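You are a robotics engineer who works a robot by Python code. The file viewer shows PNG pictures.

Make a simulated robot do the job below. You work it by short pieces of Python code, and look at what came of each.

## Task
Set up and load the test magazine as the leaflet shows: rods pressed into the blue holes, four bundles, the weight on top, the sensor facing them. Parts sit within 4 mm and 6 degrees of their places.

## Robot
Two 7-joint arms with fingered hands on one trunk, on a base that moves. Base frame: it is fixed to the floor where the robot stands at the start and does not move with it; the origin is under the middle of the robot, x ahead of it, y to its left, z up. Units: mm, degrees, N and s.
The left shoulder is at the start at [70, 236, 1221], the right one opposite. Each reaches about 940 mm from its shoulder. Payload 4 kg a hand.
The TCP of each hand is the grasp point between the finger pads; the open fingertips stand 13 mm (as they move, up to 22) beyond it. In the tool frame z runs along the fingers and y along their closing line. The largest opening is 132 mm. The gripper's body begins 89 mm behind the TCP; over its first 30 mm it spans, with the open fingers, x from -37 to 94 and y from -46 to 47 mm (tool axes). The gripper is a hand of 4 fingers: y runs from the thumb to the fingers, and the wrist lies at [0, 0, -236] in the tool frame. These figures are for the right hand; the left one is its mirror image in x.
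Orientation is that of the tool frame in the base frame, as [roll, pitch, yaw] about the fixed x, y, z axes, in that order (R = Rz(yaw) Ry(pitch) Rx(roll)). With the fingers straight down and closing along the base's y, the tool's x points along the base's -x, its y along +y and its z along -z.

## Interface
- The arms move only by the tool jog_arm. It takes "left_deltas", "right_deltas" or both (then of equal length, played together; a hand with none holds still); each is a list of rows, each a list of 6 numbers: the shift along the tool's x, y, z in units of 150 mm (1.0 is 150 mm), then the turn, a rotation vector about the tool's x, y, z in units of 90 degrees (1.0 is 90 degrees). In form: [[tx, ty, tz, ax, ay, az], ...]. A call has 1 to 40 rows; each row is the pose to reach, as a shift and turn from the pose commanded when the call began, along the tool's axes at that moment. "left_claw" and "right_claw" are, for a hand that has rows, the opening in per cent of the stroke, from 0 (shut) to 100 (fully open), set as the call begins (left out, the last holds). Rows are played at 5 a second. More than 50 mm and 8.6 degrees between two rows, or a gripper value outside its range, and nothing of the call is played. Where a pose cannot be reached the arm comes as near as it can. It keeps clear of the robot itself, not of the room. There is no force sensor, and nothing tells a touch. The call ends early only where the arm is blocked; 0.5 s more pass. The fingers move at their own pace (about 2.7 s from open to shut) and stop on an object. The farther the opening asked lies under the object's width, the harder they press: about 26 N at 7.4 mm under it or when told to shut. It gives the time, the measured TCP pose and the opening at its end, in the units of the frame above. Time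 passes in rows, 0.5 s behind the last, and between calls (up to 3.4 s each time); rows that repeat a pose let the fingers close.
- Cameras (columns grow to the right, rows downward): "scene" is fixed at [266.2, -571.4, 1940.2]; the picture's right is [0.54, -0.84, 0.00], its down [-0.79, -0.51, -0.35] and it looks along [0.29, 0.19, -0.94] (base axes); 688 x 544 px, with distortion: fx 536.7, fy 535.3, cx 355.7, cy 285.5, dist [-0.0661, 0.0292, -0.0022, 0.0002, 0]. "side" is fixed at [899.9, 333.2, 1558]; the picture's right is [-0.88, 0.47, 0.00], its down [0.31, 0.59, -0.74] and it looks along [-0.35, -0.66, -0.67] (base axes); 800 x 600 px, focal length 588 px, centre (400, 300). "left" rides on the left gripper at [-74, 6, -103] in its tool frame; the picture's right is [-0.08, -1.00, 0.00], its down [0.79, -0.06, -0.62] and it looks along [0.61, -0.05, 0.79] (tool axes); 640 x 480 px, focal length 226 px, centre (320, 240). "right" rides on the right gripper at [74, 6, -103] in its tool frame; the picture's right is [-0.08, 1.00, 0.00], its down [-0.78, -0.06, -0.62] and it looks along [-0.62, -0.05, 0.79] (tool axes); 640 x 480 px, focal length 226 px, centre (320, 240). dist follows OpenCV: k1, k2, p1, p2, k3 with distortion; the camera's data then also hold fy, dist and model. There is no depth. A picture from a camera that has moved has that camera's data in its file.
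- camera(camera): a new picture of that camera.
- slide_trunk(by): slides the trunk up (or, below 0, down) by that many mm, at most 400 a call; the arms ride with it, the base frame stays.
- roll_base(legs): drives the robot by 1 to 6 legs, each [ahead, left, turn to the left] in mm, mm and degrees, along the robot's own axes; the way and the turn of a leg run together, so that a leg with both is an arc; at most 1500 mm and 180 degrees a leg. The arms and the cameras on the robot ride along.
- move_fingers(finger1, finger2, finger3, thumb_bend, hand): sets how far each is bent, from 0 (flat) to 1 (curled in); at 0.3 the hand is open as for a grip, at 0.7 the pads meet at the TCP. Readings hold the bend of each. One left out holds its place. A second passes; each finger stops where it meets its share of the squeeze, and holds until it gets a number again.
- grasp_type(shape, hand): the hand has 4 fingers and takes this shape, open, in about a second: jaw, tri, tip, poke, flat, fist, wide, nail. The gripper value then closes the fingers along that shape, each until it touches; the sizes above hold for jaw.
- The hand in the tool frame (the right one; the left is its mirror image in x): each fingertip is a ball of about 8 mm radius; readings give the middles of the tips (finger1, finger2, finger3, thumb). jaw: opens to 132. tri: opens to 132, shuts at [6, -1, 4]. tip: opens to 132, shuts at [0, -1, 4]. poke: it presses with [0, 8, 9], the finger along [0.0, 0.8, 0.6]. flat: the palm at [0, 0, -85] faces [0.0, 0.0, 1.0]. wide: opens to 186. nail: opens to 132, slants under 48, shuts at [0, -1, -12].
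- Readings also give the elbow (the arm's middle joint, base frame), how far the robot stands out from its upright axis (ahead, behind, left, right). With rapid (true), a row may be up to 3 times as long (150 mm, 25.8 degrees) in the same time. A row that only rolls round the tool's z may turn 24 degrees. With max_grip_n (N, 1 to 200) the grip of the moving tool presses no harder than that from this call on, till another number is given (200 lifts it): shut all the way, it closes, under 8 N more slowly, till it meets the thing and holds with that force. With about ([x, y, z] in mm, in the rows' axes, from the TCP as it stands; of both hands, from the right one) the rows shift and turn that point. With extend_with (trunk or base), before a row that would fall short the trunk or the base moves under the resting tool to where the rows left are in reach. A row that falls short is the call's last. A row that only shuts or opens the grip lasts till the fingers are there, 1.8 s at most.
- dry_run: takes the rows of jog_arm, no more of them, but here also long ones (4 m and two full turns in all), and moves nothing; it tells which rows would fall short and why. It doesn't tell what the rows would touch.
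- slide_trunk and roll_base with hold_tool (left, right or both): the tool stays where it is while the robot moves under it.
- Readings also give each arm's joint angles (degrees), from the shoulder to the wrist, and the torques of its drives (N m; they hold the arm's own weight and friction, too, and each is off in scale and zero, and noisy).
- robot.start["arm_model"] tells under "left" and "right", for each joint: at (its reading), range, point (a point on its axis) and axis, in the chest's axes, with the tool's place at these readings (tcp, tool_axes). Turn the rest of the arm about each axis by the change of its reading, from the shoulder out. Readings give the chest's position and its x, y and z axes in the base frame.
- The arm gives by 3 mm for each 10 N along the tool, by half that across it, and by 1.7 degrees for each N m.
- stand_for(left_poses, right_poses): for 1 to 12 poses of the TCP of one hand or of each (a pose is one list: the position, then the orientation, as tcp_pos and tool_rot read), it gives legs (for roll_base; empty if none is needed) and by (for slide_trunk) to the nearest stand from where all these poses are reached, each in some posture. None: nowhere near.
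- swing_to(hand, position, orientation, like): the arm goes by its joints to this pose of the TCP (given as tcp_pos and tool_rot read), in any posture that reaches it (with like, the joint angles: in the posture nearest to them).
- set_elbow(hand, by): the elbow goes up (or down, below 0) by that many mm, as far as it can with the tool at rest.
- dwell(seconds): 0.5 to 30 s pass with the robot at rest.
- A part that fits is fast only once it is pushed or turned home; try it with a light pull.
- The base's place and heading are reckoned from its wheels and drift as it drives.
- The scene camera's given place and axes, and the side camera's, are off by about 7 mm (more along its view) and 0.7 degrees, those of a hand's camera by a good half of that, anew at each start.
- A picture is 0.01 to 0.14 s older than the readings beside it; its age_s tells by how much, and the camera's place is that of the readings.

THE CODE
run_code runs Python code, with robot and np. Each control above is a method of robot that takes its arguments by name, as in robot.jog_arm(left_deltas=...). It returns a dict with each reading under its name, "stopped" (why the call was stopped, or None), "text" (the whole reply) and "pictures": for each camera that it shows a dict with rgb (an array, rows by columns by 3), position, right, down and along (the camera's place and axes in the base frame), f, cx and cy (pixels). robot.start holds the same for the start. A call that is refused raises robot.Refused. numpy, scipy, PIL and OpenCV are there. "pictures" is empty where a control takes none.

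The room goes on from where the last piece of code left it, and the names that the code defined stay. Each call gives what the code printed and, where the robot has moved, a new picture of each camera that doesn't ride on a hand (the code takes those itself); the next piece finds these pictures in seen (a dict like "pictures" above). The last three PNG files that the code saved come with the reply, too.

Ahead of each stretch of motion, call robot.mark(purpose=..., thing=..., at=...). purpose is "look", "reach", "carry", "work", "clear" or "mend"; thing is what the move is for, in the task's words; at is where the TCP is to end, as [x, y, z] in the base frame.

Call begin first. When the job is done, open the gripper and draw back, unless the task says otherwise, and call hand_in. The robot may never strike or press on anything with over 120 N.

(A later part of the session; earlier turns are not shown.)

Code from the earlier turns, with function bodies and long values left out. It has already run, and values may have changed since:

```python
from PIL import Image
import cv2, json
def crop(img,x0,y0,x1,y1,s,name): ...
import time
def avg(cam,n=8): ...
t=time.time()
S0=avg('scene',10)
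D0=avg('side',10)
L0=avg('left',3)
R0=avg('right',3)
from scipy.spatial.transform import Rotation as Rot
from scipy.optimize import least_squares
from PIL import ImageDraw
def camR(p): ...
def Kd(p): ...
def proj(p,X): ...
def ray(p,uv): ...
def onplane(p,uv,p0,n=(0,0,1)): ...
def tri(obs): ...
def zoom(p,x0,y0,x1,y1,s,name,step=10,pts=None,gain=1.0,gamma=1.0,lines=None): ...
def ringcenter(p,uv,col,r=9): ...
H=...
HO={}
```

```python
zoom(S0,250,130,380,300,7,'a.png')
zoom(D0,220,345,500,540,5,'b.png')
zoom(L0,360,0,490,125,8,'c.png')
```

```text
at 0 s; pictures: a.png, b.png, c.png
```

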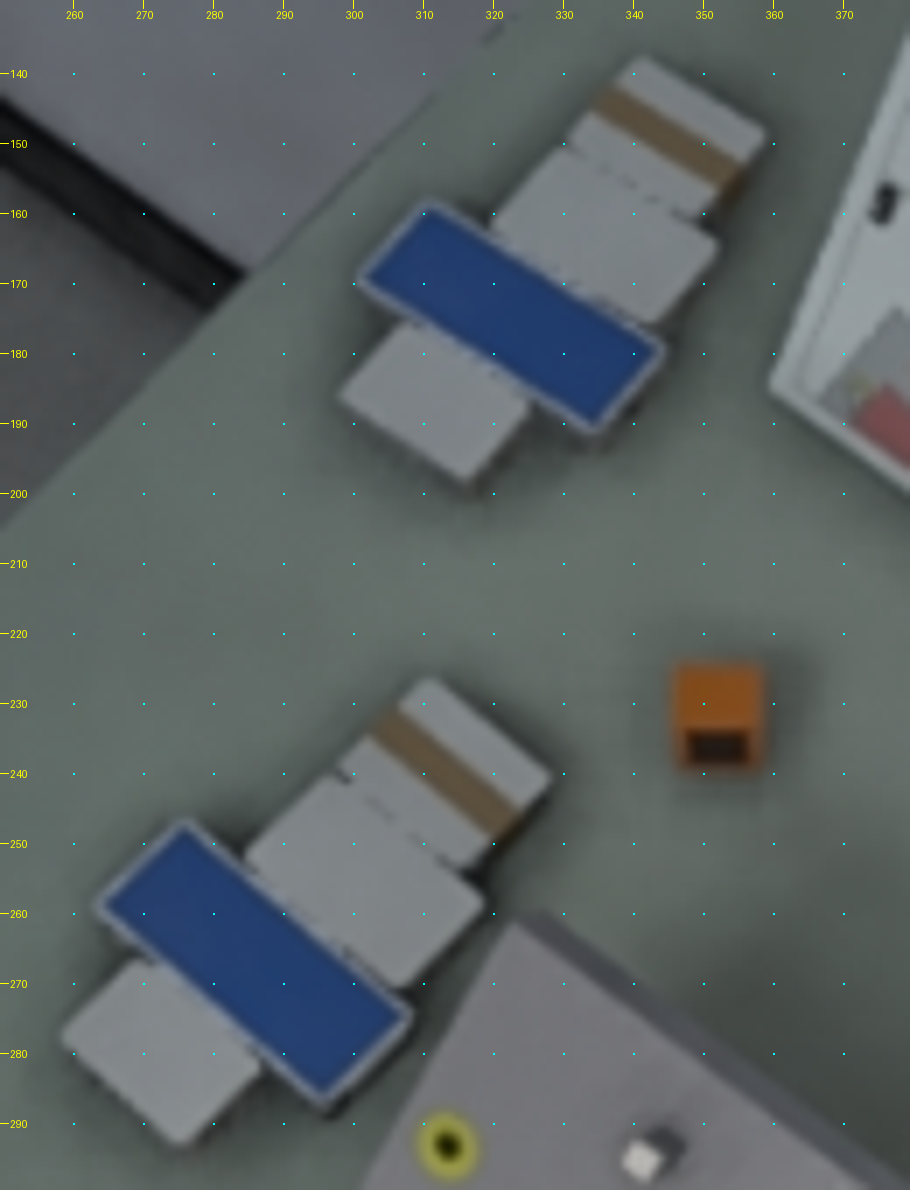

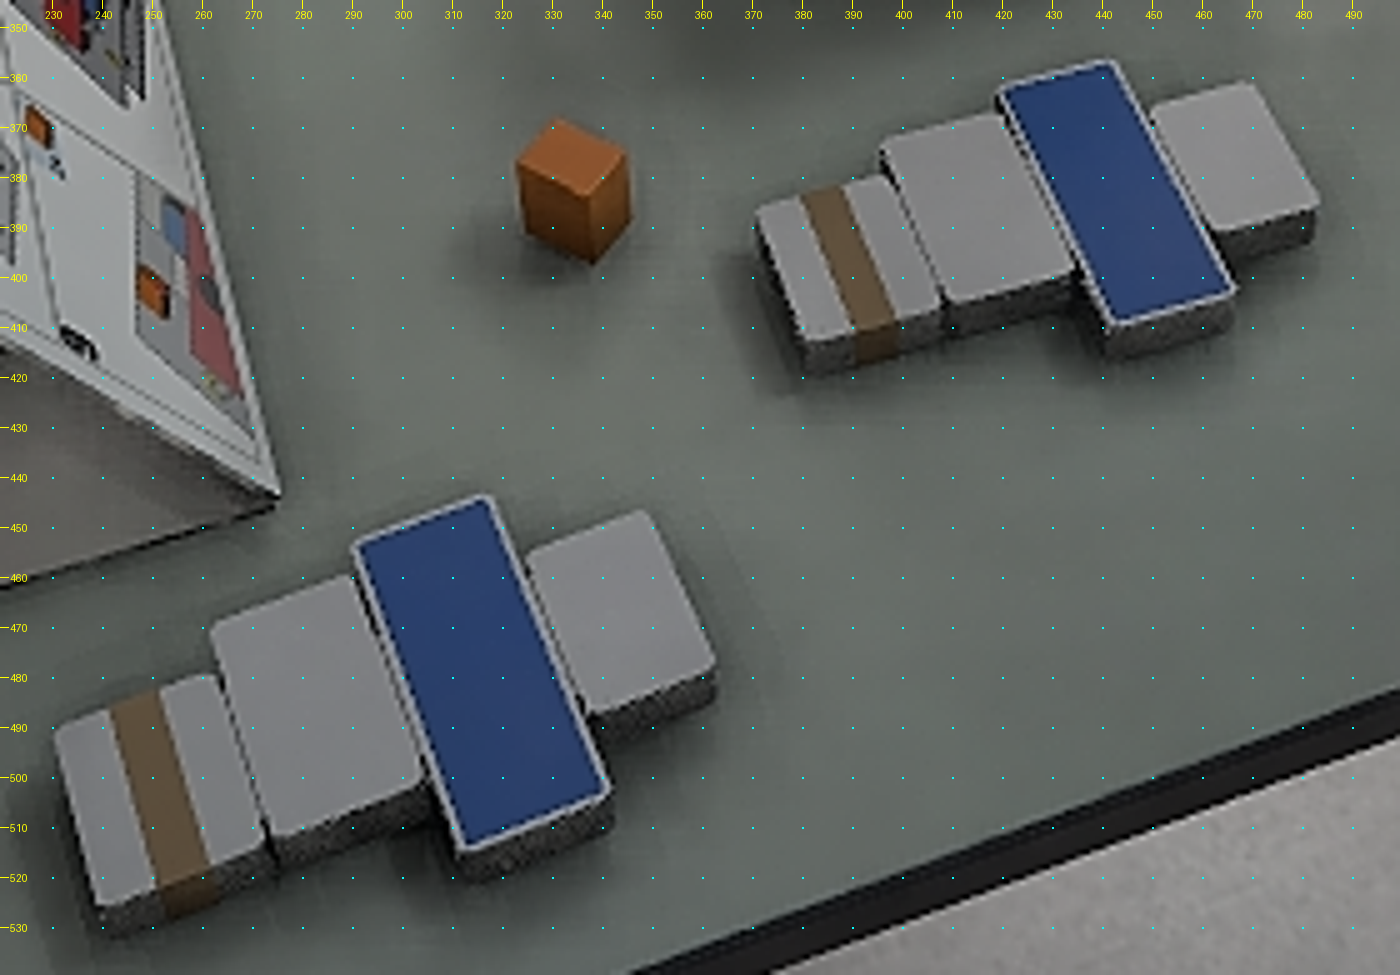

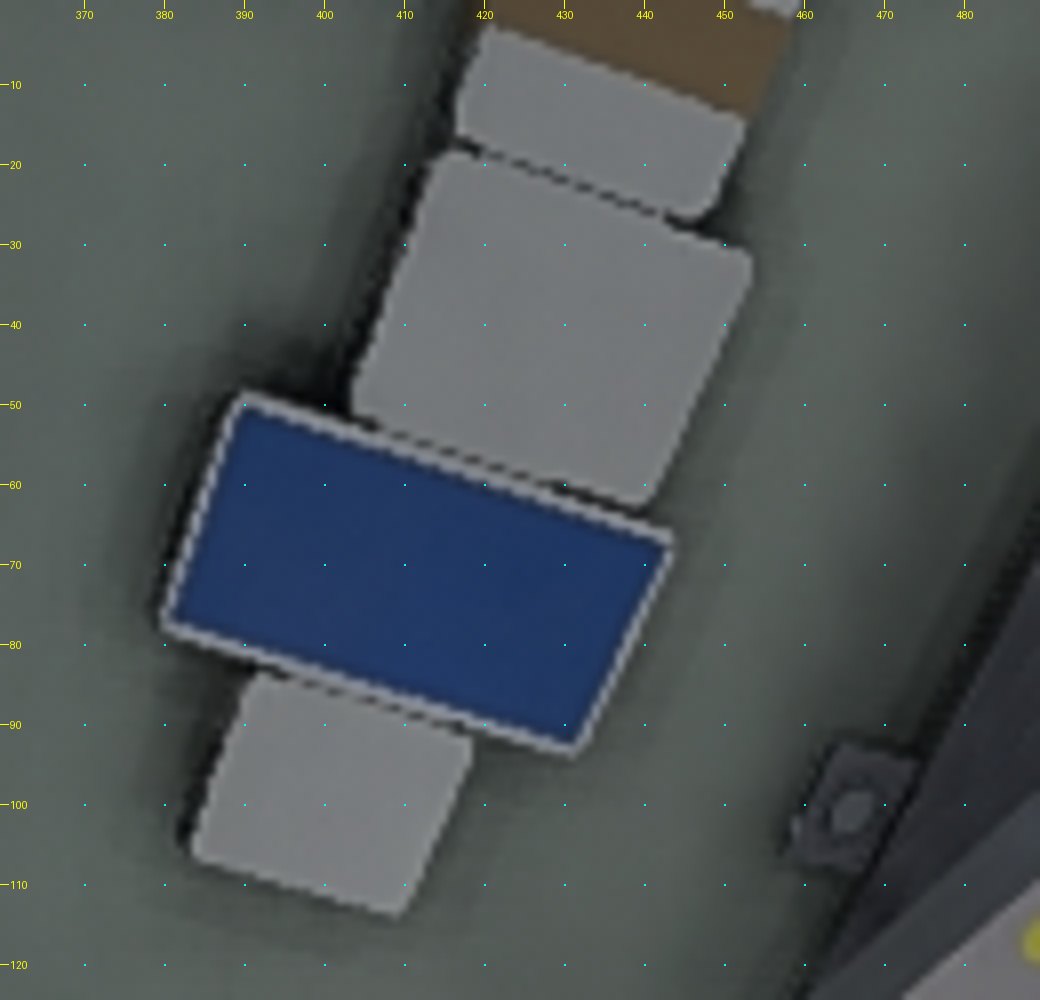

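```python
zoom(S0,395,255,540,490,5,'a.png')
zoom(D0,250,175,400,340,7,'b.png')
zoom(R0,370,200,640,420,5,'c.png')
```

```text
at 0 s; pictures: a.png, b.png, c.png
```

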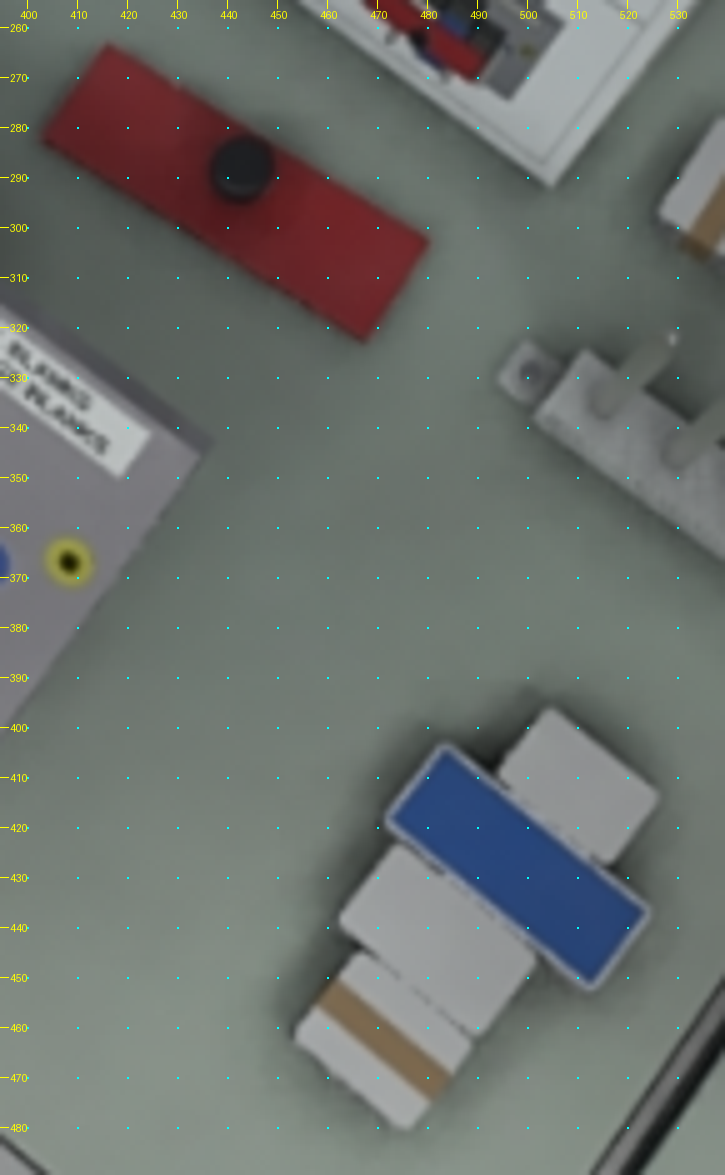

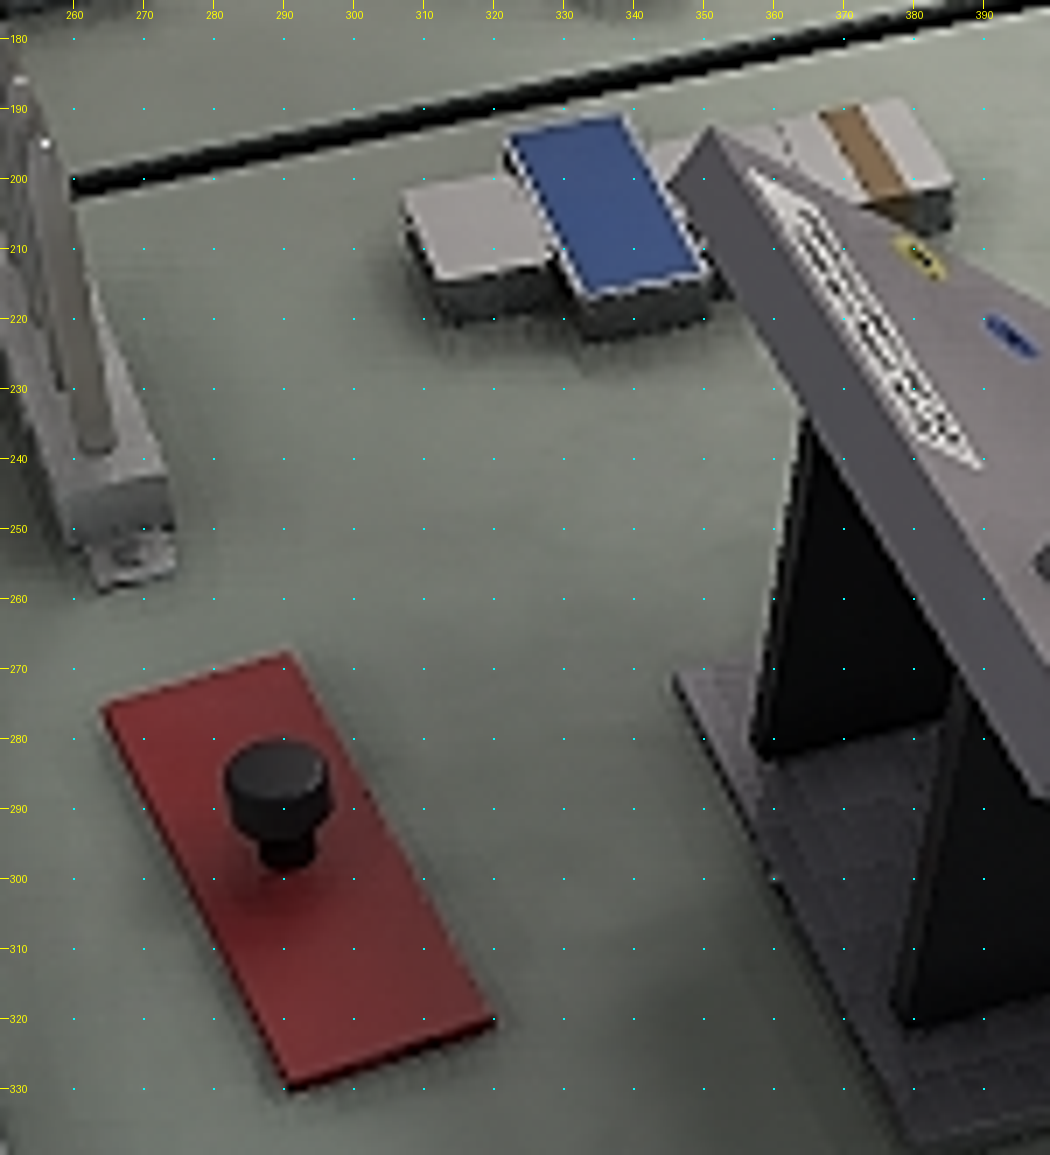

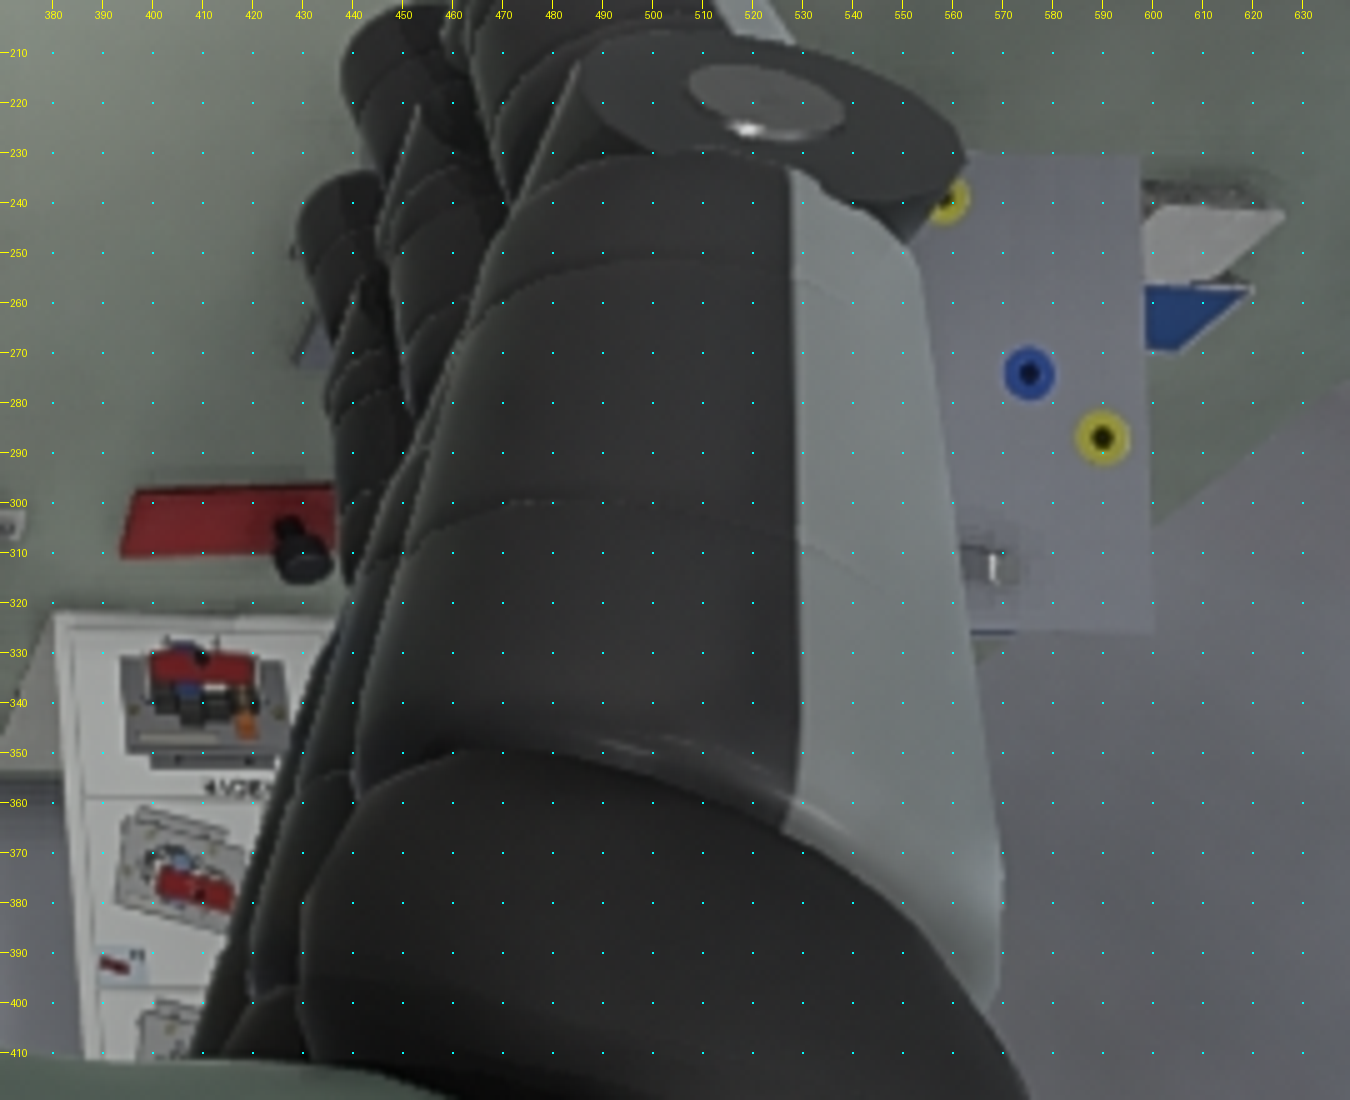

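```python
from scipy import ndimage as ni
def chan(p,kind):
    img=p.get('f32',p['rgb']).astype(float)
    if kind=='lum': return img@np.array([.3,.59,.11])
    if kind=='R': return img[...,0]
    if kind=='blue': return img[...,2]-img[...,0]
    if kind=='red': return img[...,0]-img[...,1]
    if kind=='G': return img[...,1]
    if kind=='B': return img[...,2]
def edgepts(C,a,b,w=2.0,sign=0,trim=0.15,n=None):
    a=np.array(a,float);b=np.array(b,float);L=np.linalg.norm(b-a);t=(b-a)/L;nn=np.array([-t[1],t[0]])
    n=n or max(5,int(L)); out=[]
    ss=np.arange(-w-1,w+1.01,0.1)
    for f in np.linspace(trim,1-trim,n):
        c=a+(b-a)*f; P_=c+ss[:,None]*nn
        v=ni.map_coordinates(C,[P_[:,1],P_[:,0]],order=1,mode='nearest')
        g=ni.gaussian_filter1d(v,5,order=1,mode='nearest')
        g=np.abs(g) if sign==0 else g*sign
        g[np.abs(ss)>w]=-1e9
        i=np.argmax(g)
        if abs(ss[i])<w-0.05: out.append(P_[i])
    return np.array(out)
def fitline(P_):
    w=np.ones(len(P_))
    for it in range(4):
        c=(P_*w[:,None]).sum(0)/w.sum(); u,s,vt=np.linalg.svd((P_-c)*np.sqrt(w)[:,None]); nn=vt[1]
        r=(P_-c)@nn; w=1/(1+(r/0.4)**2)
    return np.r_[nn,-nn@c]
def quad(p,c4,kind,w=1.6,dark_inside=True):
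    C=chan(p,kind); c4=np.array(c4,float); cen=c4.mean(0)
    for it in range(2):
        ls=[]
        for i in range(4):
            a,b=c4[i],c4[(i+1)%4]; t=b-a; nn=np.array([-t[1],t[0]])
            s=np.sign(nn@((a+b)/2-cen))*(1 if dark_inside else -1)
            ls.append(fitline(edgepts(C,a,b,w,s)))
        new=[]
        for i in range(4):
            x=np.cross(ls[i-1],ls[i]); new.append(x[:2]/x[2])
        c4=np.array(new)
    return c4
OBS=[]  # (picname, pointname, uv, sigma)
PICS={'S0':('scene',S0),'D0':('side',D0),'L0':('left',L0),'R0':('right',R0)}
def addobs(pic,name,uv,sg=0.3): 
    global OBS
    OBS=[o for o in OBS if not(o[0]==pic and o[1]==name)]
    OBS.append((pic,name,np.array(uv,float),sg))
for k,o in HO.items():
    addobs('S0',k,o[0][1],0.2); addobs('L0',k,o[2][1],0.25)
for k,(c,a,b,l) in H.items(): addobs('D0',k,b,0.35)
addobs('R0','B1',(575.3,274),0.3);addobs('R0','Y1',(590,287),0.3);addobs('R0','Y2',(558.3,239.3),0.4)
# blue quads; order: 0 tape-side/left(+y for A), 1 tape-side/other, 2 far-from-tape/other, 3 far-from-tape/left
Q={('S0','A'):[(276,247.6),(307,274.6),(295.5,286),(264.5,258.6)],
('D0','A'):[(442.5,408.5),(419.7,362.7),(441.7,357.6),(465,402.6)],
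('L0','A'):[(390,50),(442.3,67.3),(431,92.3),(381.3,76.5)],
('S0','B'):[(311,159.3),(343.3,179.5),(334,189.8),(302,169)],
('D0','B'):[(312.8,513.5),(291.2,453.6),(316.6,444.8),(340,502.3)],
('S0','C'):[(512.3,451.3),(472.3,418.3),(483.3,404.3),(523.3,437)],
('D0','C'):[(337.7,191.2),(349.8,213),(333.2,216.2),(322.2,194)],
('R0','C'):[(311.3,251.5),(358.5,253.3),(356,266.3),(311.2,264.3)],
('S0','D'):[(558.5,328),(580.3,292.5),(595,302.2),(573.6,338.3)]}
for (pn,b),c in Q.items():
    q=quad(PICS[pn][1],c,'R'); print(pn,b,q.round(1).tolist())
    for i in range(4): addobs(pn,f'{b}{i}q',q[i],0.3)
for pn,c in (('S0',[(402.6,281.8),(416,263),(480.3,302.6),(467.6,323)]),('D0',[(320,320.3),(290.7,329.6),(263.8,275.2),(290.8,267.4)])):
    q=quad(PICS[pn][1],c,'red',dark_inside=False); print(q.round(1).tolist())
    for i in range(4): addobs(pn,f'W{i}',q[i],0.5)
addobs('R0','W2',(393.3,311.2),0.6);addobs('R0','W3',(396.3,297.6),0.6)
for i,(s,d,r) in enumerate([((529,322.3),(256,195),(366,349.8)),((545,333.3),(252.4,186),(350.6,349.8)),((560.7,344.8),(249,177),(334.6,349.6)),((576.5,356.4),(245.8,169),(318.5,349.2))]):
    addobs('S0',f'rt{i}',s,0.5);addobs('D0',f'rt{i}',d,0.5);addobs('R0',f'rt{i}',r,0.6)
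addobs('S0','sc0',(500.6,329),0.4);addobs('D0','sc0',(267.7,253),0.7);addobs('R0','sc0',(370.2,305),0.5)
addobs('S0','sc1',(568.8,378.1),0.4);addobs('R0','sc1',(306.6,304.3),0.5)
addobs('S0','Ptl',(322.7,261),0.5);addobs('D0','Ptl',(405.2,278.8),0.5);addobs('L0','Ptl',(531.5,73.2),0.4);addobs('R0','Ptl',(600.3,326.2),0.5)
addobs('S0','Pbl',(286.7,326.2),0.6);addobs('D0','Pbl',(473.6,309.8),0.5);addobs('L0','Pbl',(442,150),0.5);addobs('R0','Pbl',(597.5,230.8),0.5)
addobs('S0','Ptr',(434.7,345.6),0.5);addobs('D0','Ptr',(351,192.4),0.5)
addobs('S0','Pbr',(389,408.8),0.6);addobs('D0','Pbr',(413.6,225.8),1.0);addobs('L0','Pbr',(559,174.6),1.0)
addobs('S0','post',(341.2,295.4),0.4);addobs('D0','post',(405.8,249.3),0.5);addobs('L0','post',(558.5,112.4),0.5)
addobs('D0','msc',(422.8,331.4),0.4);addobs('L0','msc',(466,101),0.4)
addobs('S0','sen',(352,229),0.5);addobs('D0','sen',(333.8,376),0.5)
addobs('S0','knob',(443,287.3),0.6);addobs('D0','knob',(288.7,284.7),0.5);addobs('R0','knob',(430.2,313.2),0.8)
def corrected(p,x):
    # x: 3 shift (camera axes), 3 rotvec (camera axes, rad)
    R=camR(p); q=dict(p); q['position']=p['position']+R.T@x[:3]
    R2=(R.T@Rot.from_rotvec(x[3:]).as_matrix()).T
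    q['right'],q['down'],q['along']=R2; return q
def fproj(p,X):
    R=np.array([p['right'],p['down'],p['along']]); Xc=(X-p['position'])@R.T
    x=Xc[:,0]/Xc[:,2];y=Xc[:,1]/Xc[:,2]
    if 'dist' in p:
        k1,k2,p1,p2,k3=p['dist'];r2=x*x+y*y;g=1+k1*r2+k2*r2*r2+k3*r2**3
        x,y=x*g+2*p1*x*y+p2*(r2+2*x*x),y*g+p1*(r2+2*y*y)+2*p2*x*y
    return np.c_[x*p['f']+p['cx']+PPO,y*p.get('fy',p['f'])+p['cy']+PPO]
PPO=-0.5
def BA(extra=None):
    cams=['scene','side','left','right']
    cnt={}
    for o in OBS: cnt[o[1]]=cnt.get(o[1],0)+1
    names=[n for n in cnt if cnt[n]>=2]; pics=list(PICS)
    X0=np.array([tri([(PICS[o[0]][1],o[2]) for o in OBS if o[1]==n])[0] for n in names])
    byp={pn:[o for o in OBS if o[0]==pn and o[1] in names] for pn in pics}
    idx={pn:[names.index(o[1]) for o in byp[pn]] for pn in pics}
    uv={pn:np.array([o[2] for o in byp[pn]]) for pn in pics}; sg={pn:np.array([o[3] for o in byp[pn]]) for pn in pics}
    nc=24+6*len(pics)
    def un(x):
        cc={c:x[6*i:6*i+6]*[1,1,1,.001,.001,.001] for i,c in enumerate(cams)}
        pp={pn:x[24+6*i:30+6*i]*[1,1,1,.001,.001,.001] for i,pn in enumerate(pics)}
        return cc,pp,x[nc:].reshape(-1,3)
    def f(x):
        cc,pp,X=un(x); r=[]
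        for pn in pics:
            c,p=PICS[pn]; q=corrected(p,cc[c]+pp[pn])
            if len(idx[pn]): r.append(((fproj(q,X[idx[pn]])-uv[pn])/sg[pn][:,None]).ravel())
            r.append(pp[pn]/(np.array([.01,.01,.01,1e-5,1e-5,1e-5]) if c in('scene','side') else np.array([.5,.5,.5,.002,.002,.002])))
        for c in cams:
            r.append(cc[c]/(np.array([4,4,7,.008,.008,.008]) if c in('scene','side') else np.array([2.3,2.3,4,.0045,.0045,.0045])))
        if extra: r.append(extra(dict(zip(names,X))))
        return np.concatenate(r)
    s=least_squares(f,np.r_[np.zeros(nc),X0.ravel()],loss='soft_l1',f_scale=2.0)
    cc,pp,X=un(s.x)
    CP={pn:corrected(PICS[pn][1],cc[PICS[pn][0]]+pp[pn]) for pn in pics}
    for pn in pics:
        if len(idx[pn]):
            e=fproj(CP[pn],X[idx[pn]])-uv[pn]; print(pn,'rms',np.sqrt((e**2).mean()).round(2),[(o[1],ee.round(1).tolist()) for o,ee in zip(byp[pn],e) if np.abs(ee).max()>1.0],pp[pn]*[1,1,1,57.3,57.3,57.3])
    for c in cams: print(c,cc[c]*[1,1,1,57.3,57.3,57.3])
    return cc,CP,dict(zip(names,X))
def ex(X):
    r=[]
    zs=[X[f'{b}{i}q'][2] for b in 'ABC' for i in range(4)]
    r+=list((np.array(zs)-np.mean(zs))/0.3)
    zs=[X[f'W{i}'][2] for i in range(4)]; r+=list((np.array(zs)-np.mean(zs))/0.3)
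    zs=[X[f'rt{i}'][2] for i in range(4)]; r+=list((np.array(zs)-np.mean(zs))/0.5)
    return np.array(r)
CC,CP,PT=BA(ex)
for k,v in PT.items(): print(k,v)
```

```text
S0 A [[275.9, 247.8], [307.1, 274.5], [295.6, 286.0], [264.3, 258.9]]
D0 A [[442.6, 408.7], [420.0, 362.5], [441.6, 357.2], [465.5, 402.6]]
L0 A [[389.8, 50.1], [442.9, 67.5], [431.3, 92.8], [380.8, 77.1]]
S0 B [[311.0, 159.0], [343.6, 179.3], [334.0, 190.1], [301.7, 169.4]]
D0 B [[312.9, 513.8], [291.0, 453.6], [316.5, 444.3], [340.3, 502.7]]
S0 C [[512.7, 451.4], [472.7, 418.5], [483.7, 404.6], [523.4, 436.8]]
D0 C [[338.0, 190.7], [349.4, 212.9], [333.1, 216.1], [322.2, 193.9]]
R0 C [[311.7, 252.0], [358.8, 254.0], [355.9, 265.8], [311.6, 265.1]]
S0 D [[558.7, 328.3], [579.9, 293.1], [595.1, 302.2], [573.9, 337.9]]
[[402.3, 282.2], [415.9, 262.8], [480.8, 302.6], [467.6, 323.1]]
[[320.5, 320.3], [290.8, 330.2], [263.6, 275.3], [291.0, 267.4]]
S0 rms 0.16 [] [ 0.  0.  0.  0. -0.  0.]
D0 rms 0.15 [] [-0.  0.  0.  0. -0. -0.]
L0 rms 0.11 [] [-0.01  0.08 -0.07 -0.02  0.02  0.  ]
R0 rms 0.23 [] [ 0.01 -0.04  0.04  0.01  0.02  0.02]
scene [ 1.3   1.05  4.15  0.18 -0.96  0.36]
side [-1.02  1.47  0.65  0.21 -0.07 -0.01]
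left [-0.15  1.8  -5.11 -0.1   0.1   0.02]
right [ 0.24 -0.84  2.95  0.03  0.11  0.12]
Y1 [ 516.19 -290.71  934.97]
B1 [ 496.8  -314.58  920.61]
Y2 [ 446.22 -339.41  881.2 ]
B2 [ 463.84 -373.7   898.58]
B3 [ 454.66 -457.31  898.69]
Y3 [ 430.91 -478.87  880.85]
B4 [ 476.67 -498.28  920.94]
Y4 [ 490.56 -525.73  935.13]
A0q [ 584.75 -129.36  838.62]
A1q [ 569.25 -227.08  838.76]
A2q [ 532.12 -221.    838.77]
A3q [ 547.76 -123.34  838.61]
B0q [821.69 -61.67 838.6 ]
B1q [ 815.73 -160.83  838.78]
B2q [ 778.11 -158.38  838.86]
B3q [784.11 -59.53 838.66]
C0q [ 477.29 -782.24  838.72]
C1q [ 491.38 -684.39  838.74]
C2q [ 527.49 -689.64  838.64]
C3q [ 514.31 -786.8   838.73]
W0 [ 671.54 -410.65  824.95]
W1 [ 727.54 -411.86  824.94]
W2 [ 722.71 -580.45  825.03]
W3 [ 666.14 -579.06  824.96]
rt0 [ 687.74 -676.94  945.58]
rt1 [ 684.19 -712.54  945.68]
rt2 [ 679.92 -748.42  945.79]
rt3 [ 675.76 -783.94  945.67]
sc0 [ 692.49 -645.26  824.92]
sc1 [ 675.06 -815.99  823.6 ]
Ptl [ 569.93 -279.49  978.64]
Pbl [ 442.52 -265.89  870.21]
Ptr [ 540.65 -547.7   978.75]
Pbr [ 412.91 -533.94  870.58]
post [ 531.17 -348.81  975.01]
msc [ 523.43 -298.15  826.65]
sen [ 709.76 -253.48  854.02]
knob [ 697.3  -495.66  854.86]
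at 0 s; pictures: none, as the robot has not moved
```

```python
def gproj(p,X): return fproj(p,np.atleast_2d(np.array(X,float)))
def gray_(p,uv): return ray(p,np.array(uv,float).reshape(-1,2)-PPO)
def gplane(p,uv,p0,n=(0,0,1)): return onplane(p,np.array(uv,float).reshape(-1,2)-PPO,p0,n)
def gtri(obs): return tri([(p,np.array(uv,float)-PPO) for p,uv in obs])
def plateframe(PT):
    Pp=np.array([PT[k] for k in ['Y1','B1','Y2','B2','B3','Y3','B4','Y4','Ptl','Pbl','Ptr','Pbr']])
    c=Pp.mean(0);u,s,vt=np.linalg.svd(Pp-c);n=vt[2]*np.sign(vt[2][2])
    ux=np.cross([0,0,1.],n);ux/=np.linalg.norm(ux)
    if ux[1]>0: ux=-ux
    vy=np.cross(n,ux)
    O=np.mean([PT[k] for k in ['Ptl','Pbl','Ptr','Pbr']],0);O-=n*((O-c)@n)
    return O,np.c_[ux,vy,n]
MO,MR=plateframe(PT)
print(MO,MR,np.degrees(np.arccos(MR[2,2])),np.degrees(np.arctan2(-MR[1,2],-MR[0,2])))
for k in ['Y1','B1','Y2','B2','B3','Y3','B4','Y4','Ptl','Pbl','Ptr','Pbr','post']: print(k,(PT[k]-MO)@MR)
def rect(p,O,ux,vy,xr,yr,s,name=None,step=10,gain=1.0,gamma=1.0,polys=None,lab=2):
    xs=np.arange(xr[0],xr[1],1/s)+0.5/s;ys=np.arange(yr[1],yr[0],-1/s)-0.5/s
    XX,YY=np.meshgrid(xs,ys);W=np.array(O)+XX.reshape(-1,1)*np.array(ux)+YY.reshape(-1,1)*np.array(vy)
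    uv=fproj(p,W).astype(np.float32)
    im=cv2.remap(p.get('f32',p['rgb']).astype(np.float32),uv[:,0].reshape(XX.shape),uv[:,1].reshape(XX.shape),cv2.INTER_CUBIC)
    im=Image.fromarray((np.clip(im*gain/255,0,1)**gamma*255).astype(np.uint8)); d=ImageDraw.Draw(im)
    f=lambda x,y:((x-xr[0])*s,(yr[1]-y)*s)
    if step:
        for x in range(int(np.ceil(xr[0]/step))*step,int(xr[1]),step):
            for y in range(int(np.ceil(yr[0]/step))*step,int(yr[1]),step):
                a,b=f(x,y); d.point([(a,b),(a-1,b),(a,b-1),(a-1,b-1)],fill=(0,255,255))
            if x%(step*lab)==0: d.text((f(x,0)[0]-8,2),str(x),fill=(255,255,0))
        for y in range(int(np.ceil(yr[0]/step))*step,int(yr[1]),step):
            if y%(step*lab)==0: d.text((2,f(0,y)[1]-5),str(y),fill=(255,255,0))
    if polys is not None:
        for pl in polys: d.line([f(*q) for q in pl],fill=(255,0,255))
    if name: im.save(name)
    return im
def bframe(q):
    q=np.array(q);c=q.mean(0); ux=(q[2]+q[3]-q[0]-q[1]); vy=(q[1]+q[2]-q[0]-q[3])
    vy[2]=0;vy/=np.linalg.norm(vy); z=np.array([0,0,1.]); u2=np.cross(vy,z)
    if u2@ux<0: u2=-u2
    return c,u2,np.cross(z,u2)
ZB=838.7
for i in range(4): PT[f'D{i}q']=gplane(CP['S0'],[o[2] for o in OBS if o[:2]==('S0',f'D{i}q')][0],ZB)[0]
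BF={b:bframe([PT[f'{b}{i}q'] for i in range(4)]) for b in 'ABCD'}
for b in BF: print(b,BF[b],np.degrees(np.arctan2(BF[b][1][1],BF[b][1][0])))
def tile(ims,nc,name):
    w=max(i.size[0] for i in ims);h=max(i.size[1] for i in ims);nr=(len(ims)+nc-1)//nc
    o=Image.new('RGB',(w*nc,h*nr))
    for k,i in enumerate(ims): o.paste(i,((k%nc)*w,(k//nc)*h))
    o.save(name)
tile([rect(CP[pn],*BF[b],(-130,80),(-65,65),3.5) for pn,b in [('D0','A'),('D0','B'),('L0','A'),('S0','C'),('S0','D'),('R0','C')]],2,'a.png')
lf=[((407.2,68.3),(109.3,167.5)),((586,184.8),(109.3,167.5))]
LTL=gtri([(CP['S0'],(406.3,68)),(CP['D0'],(106.3,347.6))]);LTR=gtri([(CP['S0'],(586,184.6)),(CP['D0'],(109,167.6))]);LBL=gtri([(CP['S0'],(359.3,184.6)),(CP['D0'],(275.2,443))]);LBR=gtri([(CP['S0'],(504.8,292)),(CP['R0'],(380,321.8))])
print(LTL,LTR,LBL,LBR)
lu=LTR[0]-LTL[0];lu/=np.linalg.norm(lu);lv=LTL[0]-LBL[0];lv-=lu*(lv@lu);print(np.linalg.norm(lv));lv/=np.linalg.norm(lv)
rect(CP['S0'],LBL[0],lu,lv,(-10,430),(-10,310),3.4,'b.png',step=0,gain=1.3)
rect(CP['D0'],LBL[0],lu,lv,(-10,430),(-10,310),3.4,'c.png',step=0,gain=1.3)
```

```text
[ 491.38 -406.74  924.7 ] [[-0.11  0.76 -0.64]
 [-0.99 -0.08  0.07]
 [ 0.    0.64  0.76]] 40.105203034486465 -6.306830848242182
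Y1 [-118.06   15.73    0.18]
B1 [-92.2   -6.25  -0.07]
Y2 [-61.96 -68.01   0.41]
B2 [-29.82 -40.54  -0.  ]
B3 [ 54.3  -40.42   0.04]
Y3 [ 78.34 -68.15   0.08]
B4 [92.61 -5.91  0.07]
Y4 [118.36  16.1    0.08]
Ptl [-135.11   83.78   -0.03]
Pbl [-134.63  -84.08   -0.42]
Ptr [134.69  84.13  -0.18]
Pbr [135.05 -83.82  -0.15]
post [-61.95  57.79  17.11]
A (array([ 558.47, -175.2 ,  838.69]), array([-0.99,  0.16,  0.  ]), array([-0.16, -0.99,  0.  ])) 170.94298154596058
B (array([ 799.91, -110.1 ,  838.73]), array([-1.  ,  0.06,  0.  ]), array([-0.06, -1.  ,  0.  ])) 176.54508070736486
C (array([ 502.62, -735.77,  838.71]), array([ 0.99, -0.14,  0.  ]), array([ 0.14,  0.99, -0.  ])) -7.958194598290026
D (array([ 803.34, -768.81,  838.7 ]), array([-0.05, -1.  ,  0.  ]), array([ 1.  , -0.05,  0.  ])) -92.84391299546304
(array([ 978.84, -215.41, 1085.09]), [array([ 0., -0.]), array([0.1, 0. ])]) (array([ 921.01, -633.19, 1086.71]), [array([-0.1,  0.1]), array([-0.1, -0. ])]) (array([ 828.67, -196.11,  828.22]), [array([ 0.1, -0. ]), array([0.1, 0. ])]) (array([ 772.38, -613.05,  826.25]), [array([-0., -0.]), array([-0.,  0.])])
298.17114875621377
at 0 s; pictures: a.png, b.png, c.png
```

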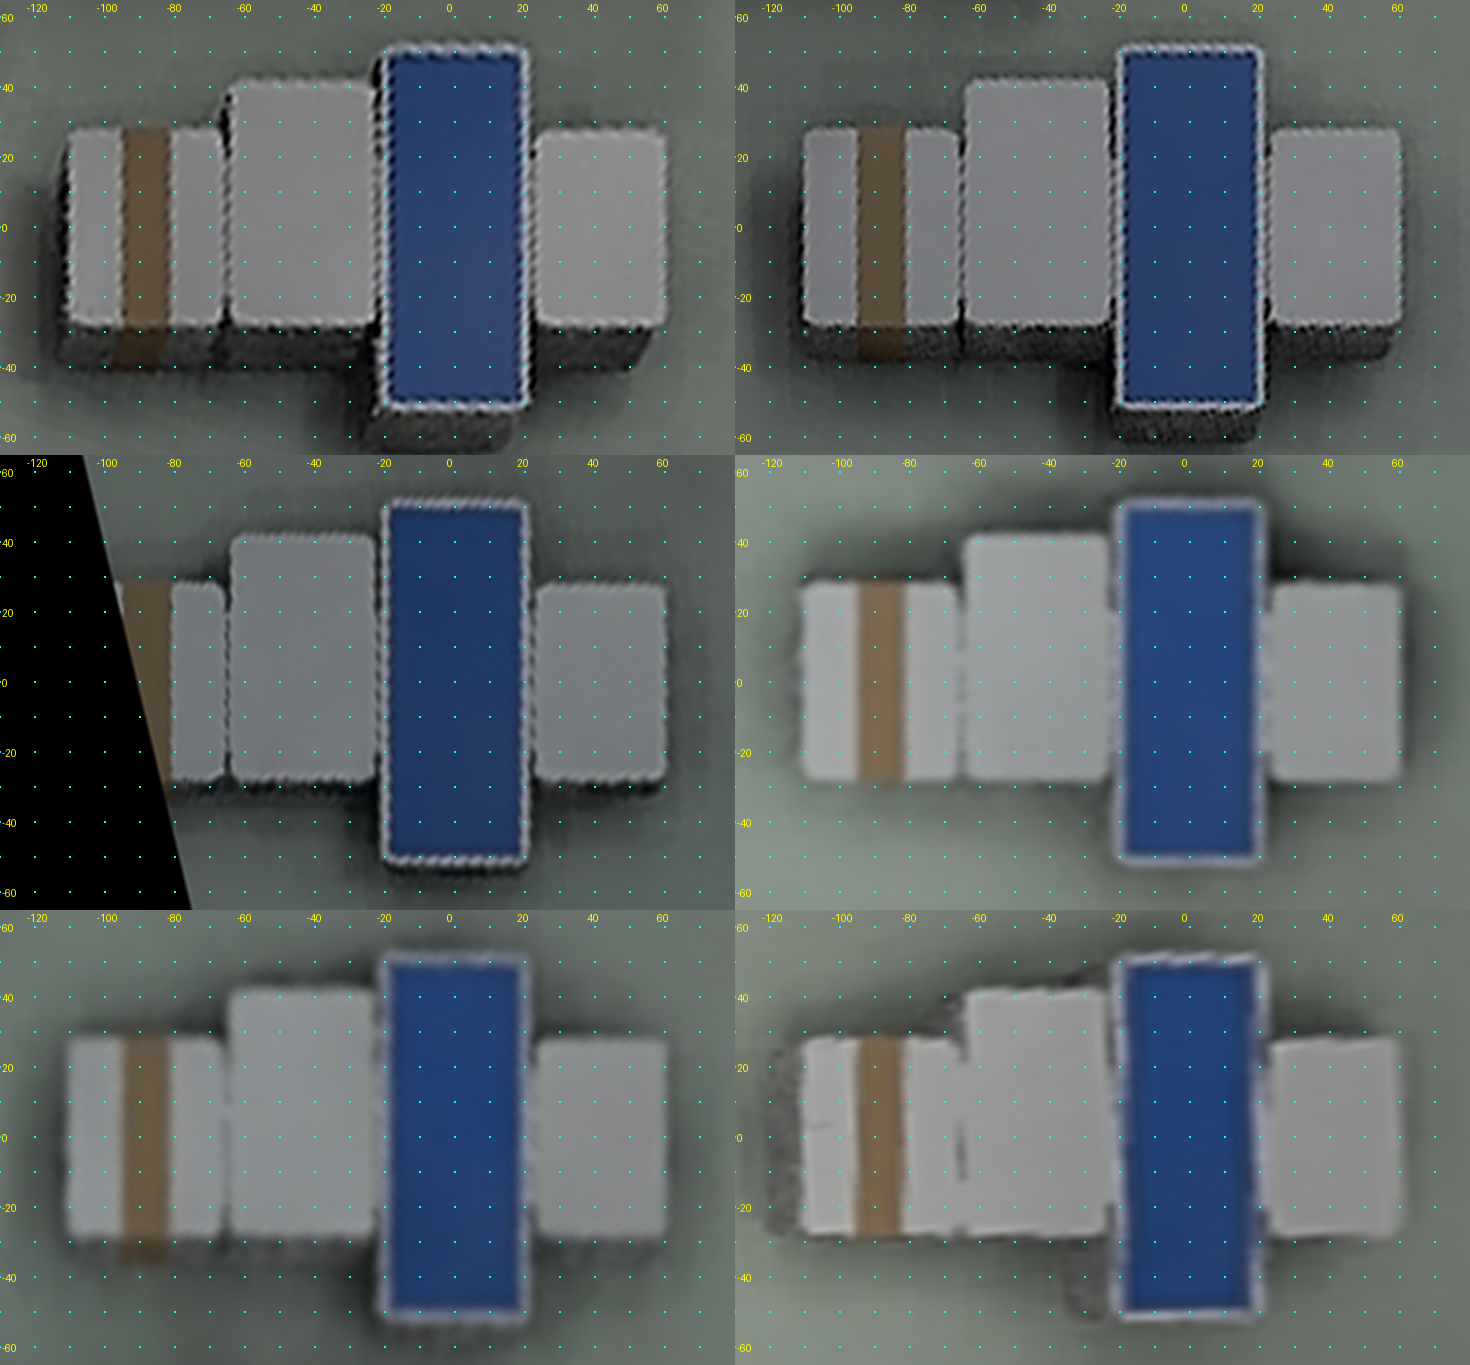

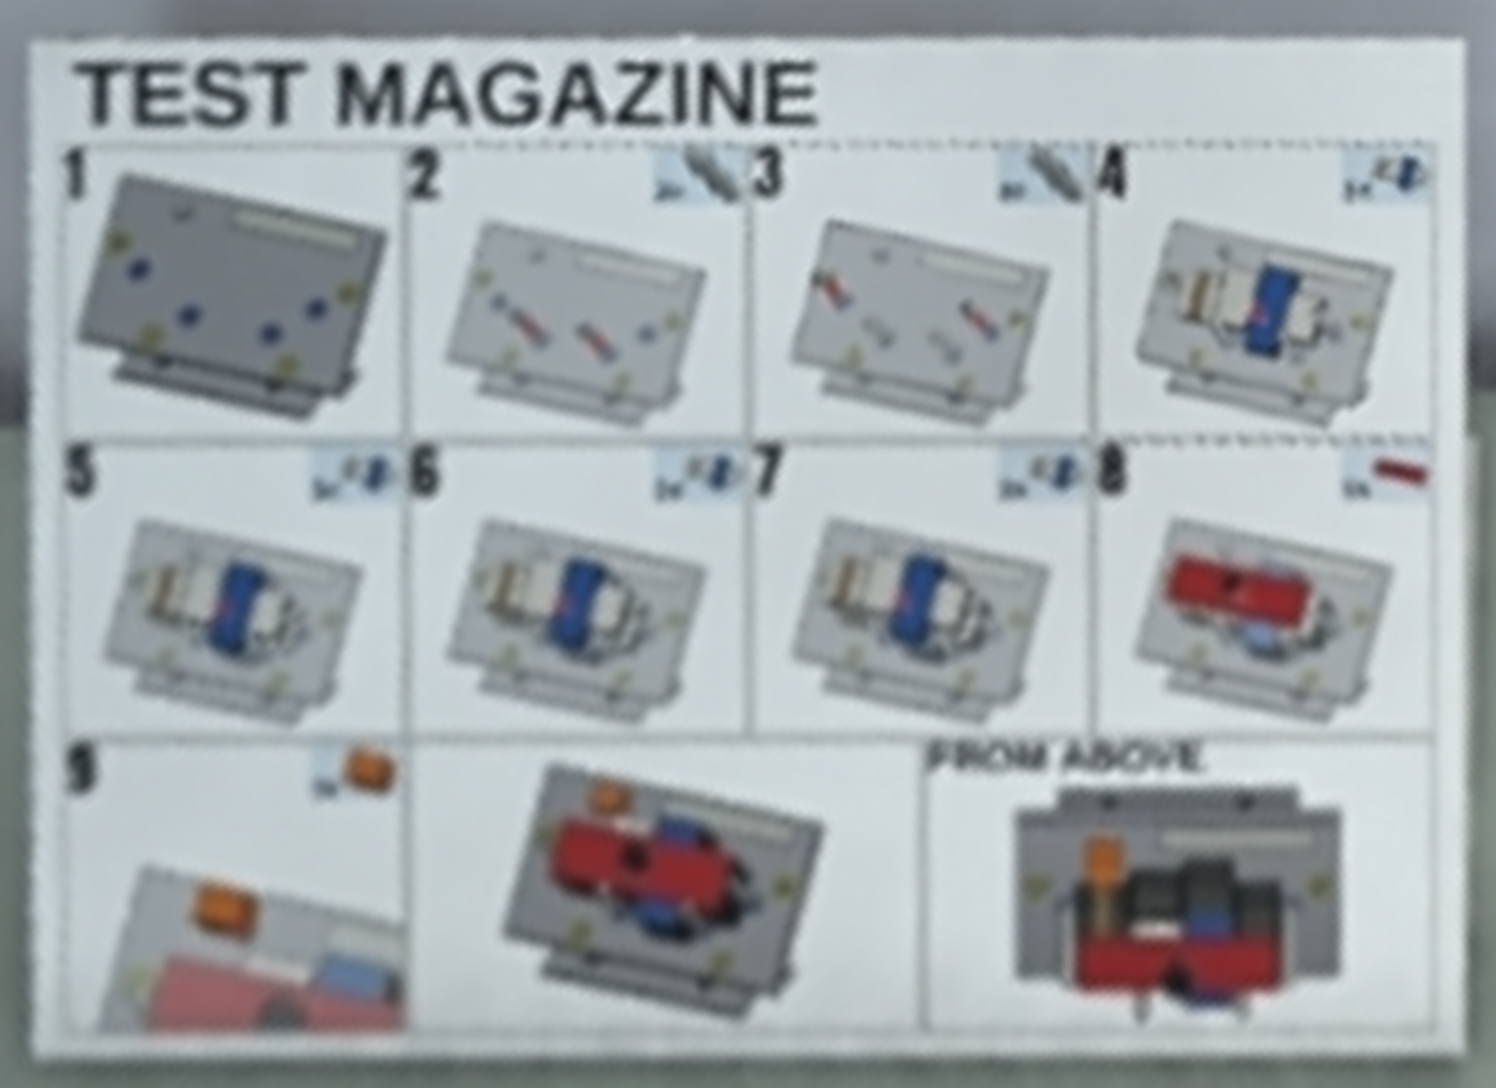

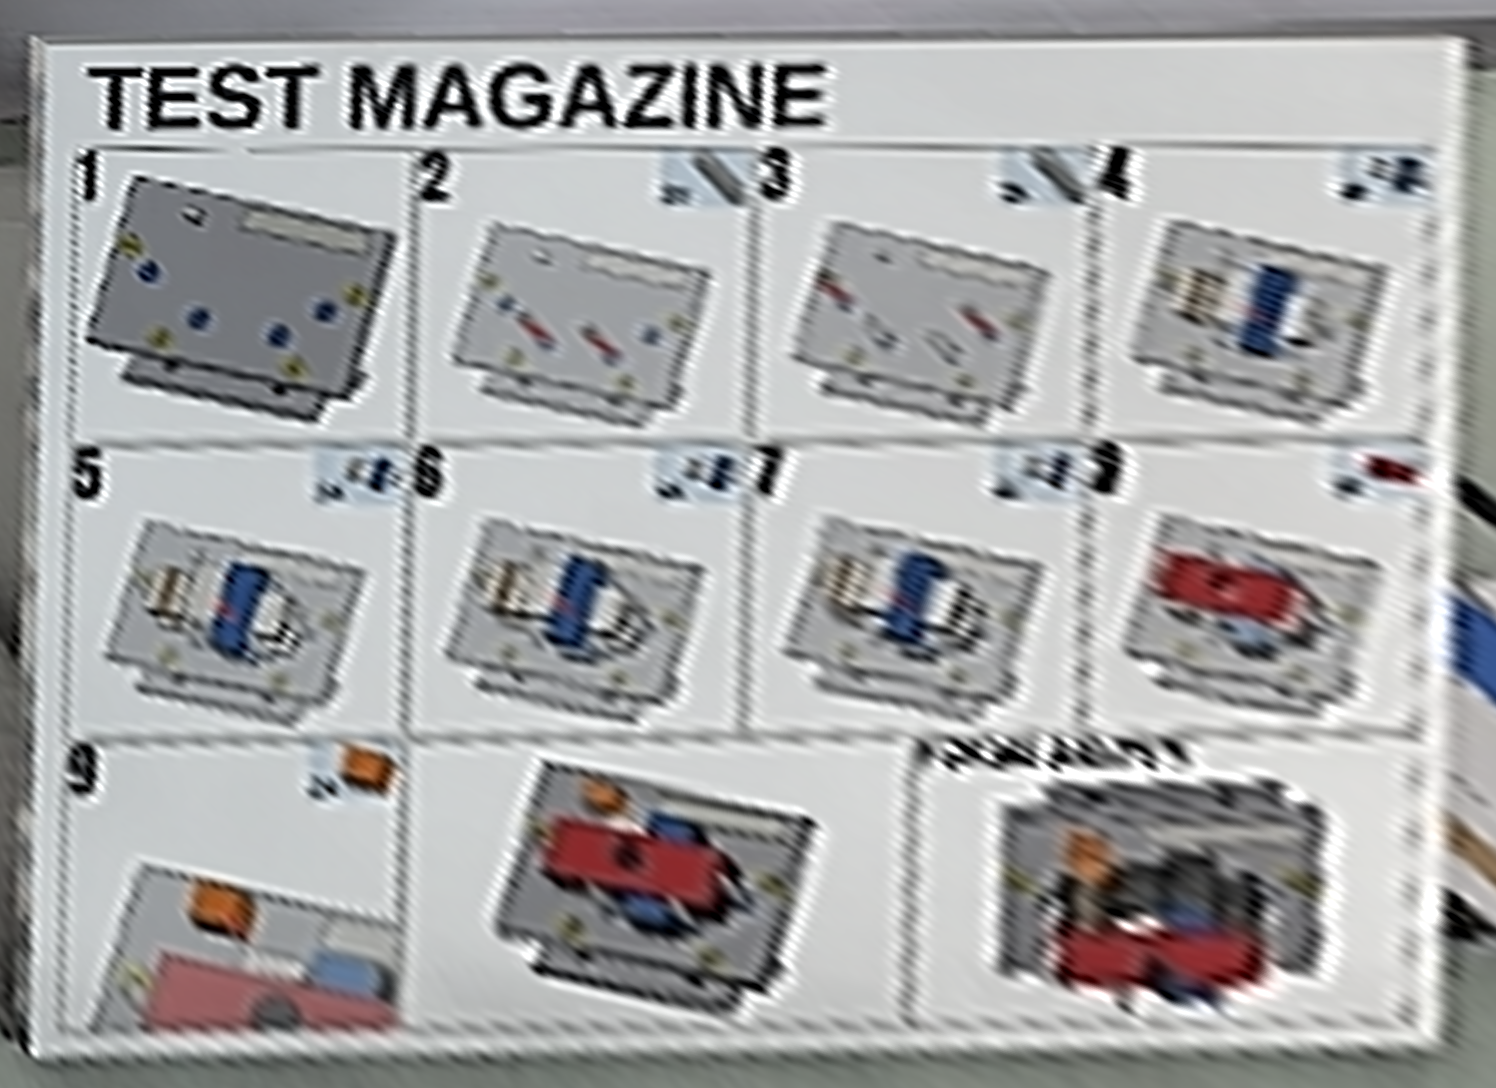

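```python
S,D,Lc,Rc=CP['S0'],CP['D0'],CP['L0'],CP['R0']
print('corner',gtri([(S,(168.3,290.3)),(D,(616.5,440)),(Lc,(297.5,165))]))
print('edge',gplane(S,[(280,385),(320,419),(400,482),(495,533),(648,290),(360,99)],820))
print('side',gplane(D,[(404.5,172.5),(616.5,440)],820))
print('floor R',gplane(Rc,[(475,121),(296,113),(315,113),(140,108),(500,80),(575,68),(455,55)],0))
print('floor S',gplane(S,[(170,95),(97,190),(0,275),(283,172)],0))
zoom(R0,250,0,640,200,3.5,'a.png',step=20,gain=1.3)
zoom(D0,480,0,800,600,2.2,'b.png',step=20,gain=1.5)
zoom(L0,200,110,420,400,4,'c.png',step=20,gain=1.8)
```

```text
corner (array([372.47,  24.22, 814.06]), [array([-0.4,  0.7]), array([-0.3, -1.3]), array([-0.7, -1.1])])
edge [[ 338.21 -315.05  820.  ]
 [ 325.88 -424.74  820.  ]
 [ 309.75 -626.05  820.  ]
 [ 327.75 -828.31  820.  ]
 [ 952.29 -882.76  820.  ]
 [1048.6   -56.13  820.  ]]
side [[ 285.52 -813.02  820.  ]
 [ 377.92   28.6   820.  ]]
floor R [[  443.68   -13.61     0.  ]
 [  342.84  -861.32     0.  ]
 [  349.83  -772.87     0.  ]
 [  266.2  -1573.44     0.  ]
 [  287.14    39.54     0.  ]
 [  269.05   340.14     0.  ]
 [  185.63  -180.31     0.  ]]
floor S [[1186.46 1072.75    0.  ]
 [ 634.35 1014.31    0.  ]
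 [ 125.65 1085.78    0.  ]
 [1127.94  390.74    0.  ]]
at 0 s; pictures: a.png, b.png, c.png
```

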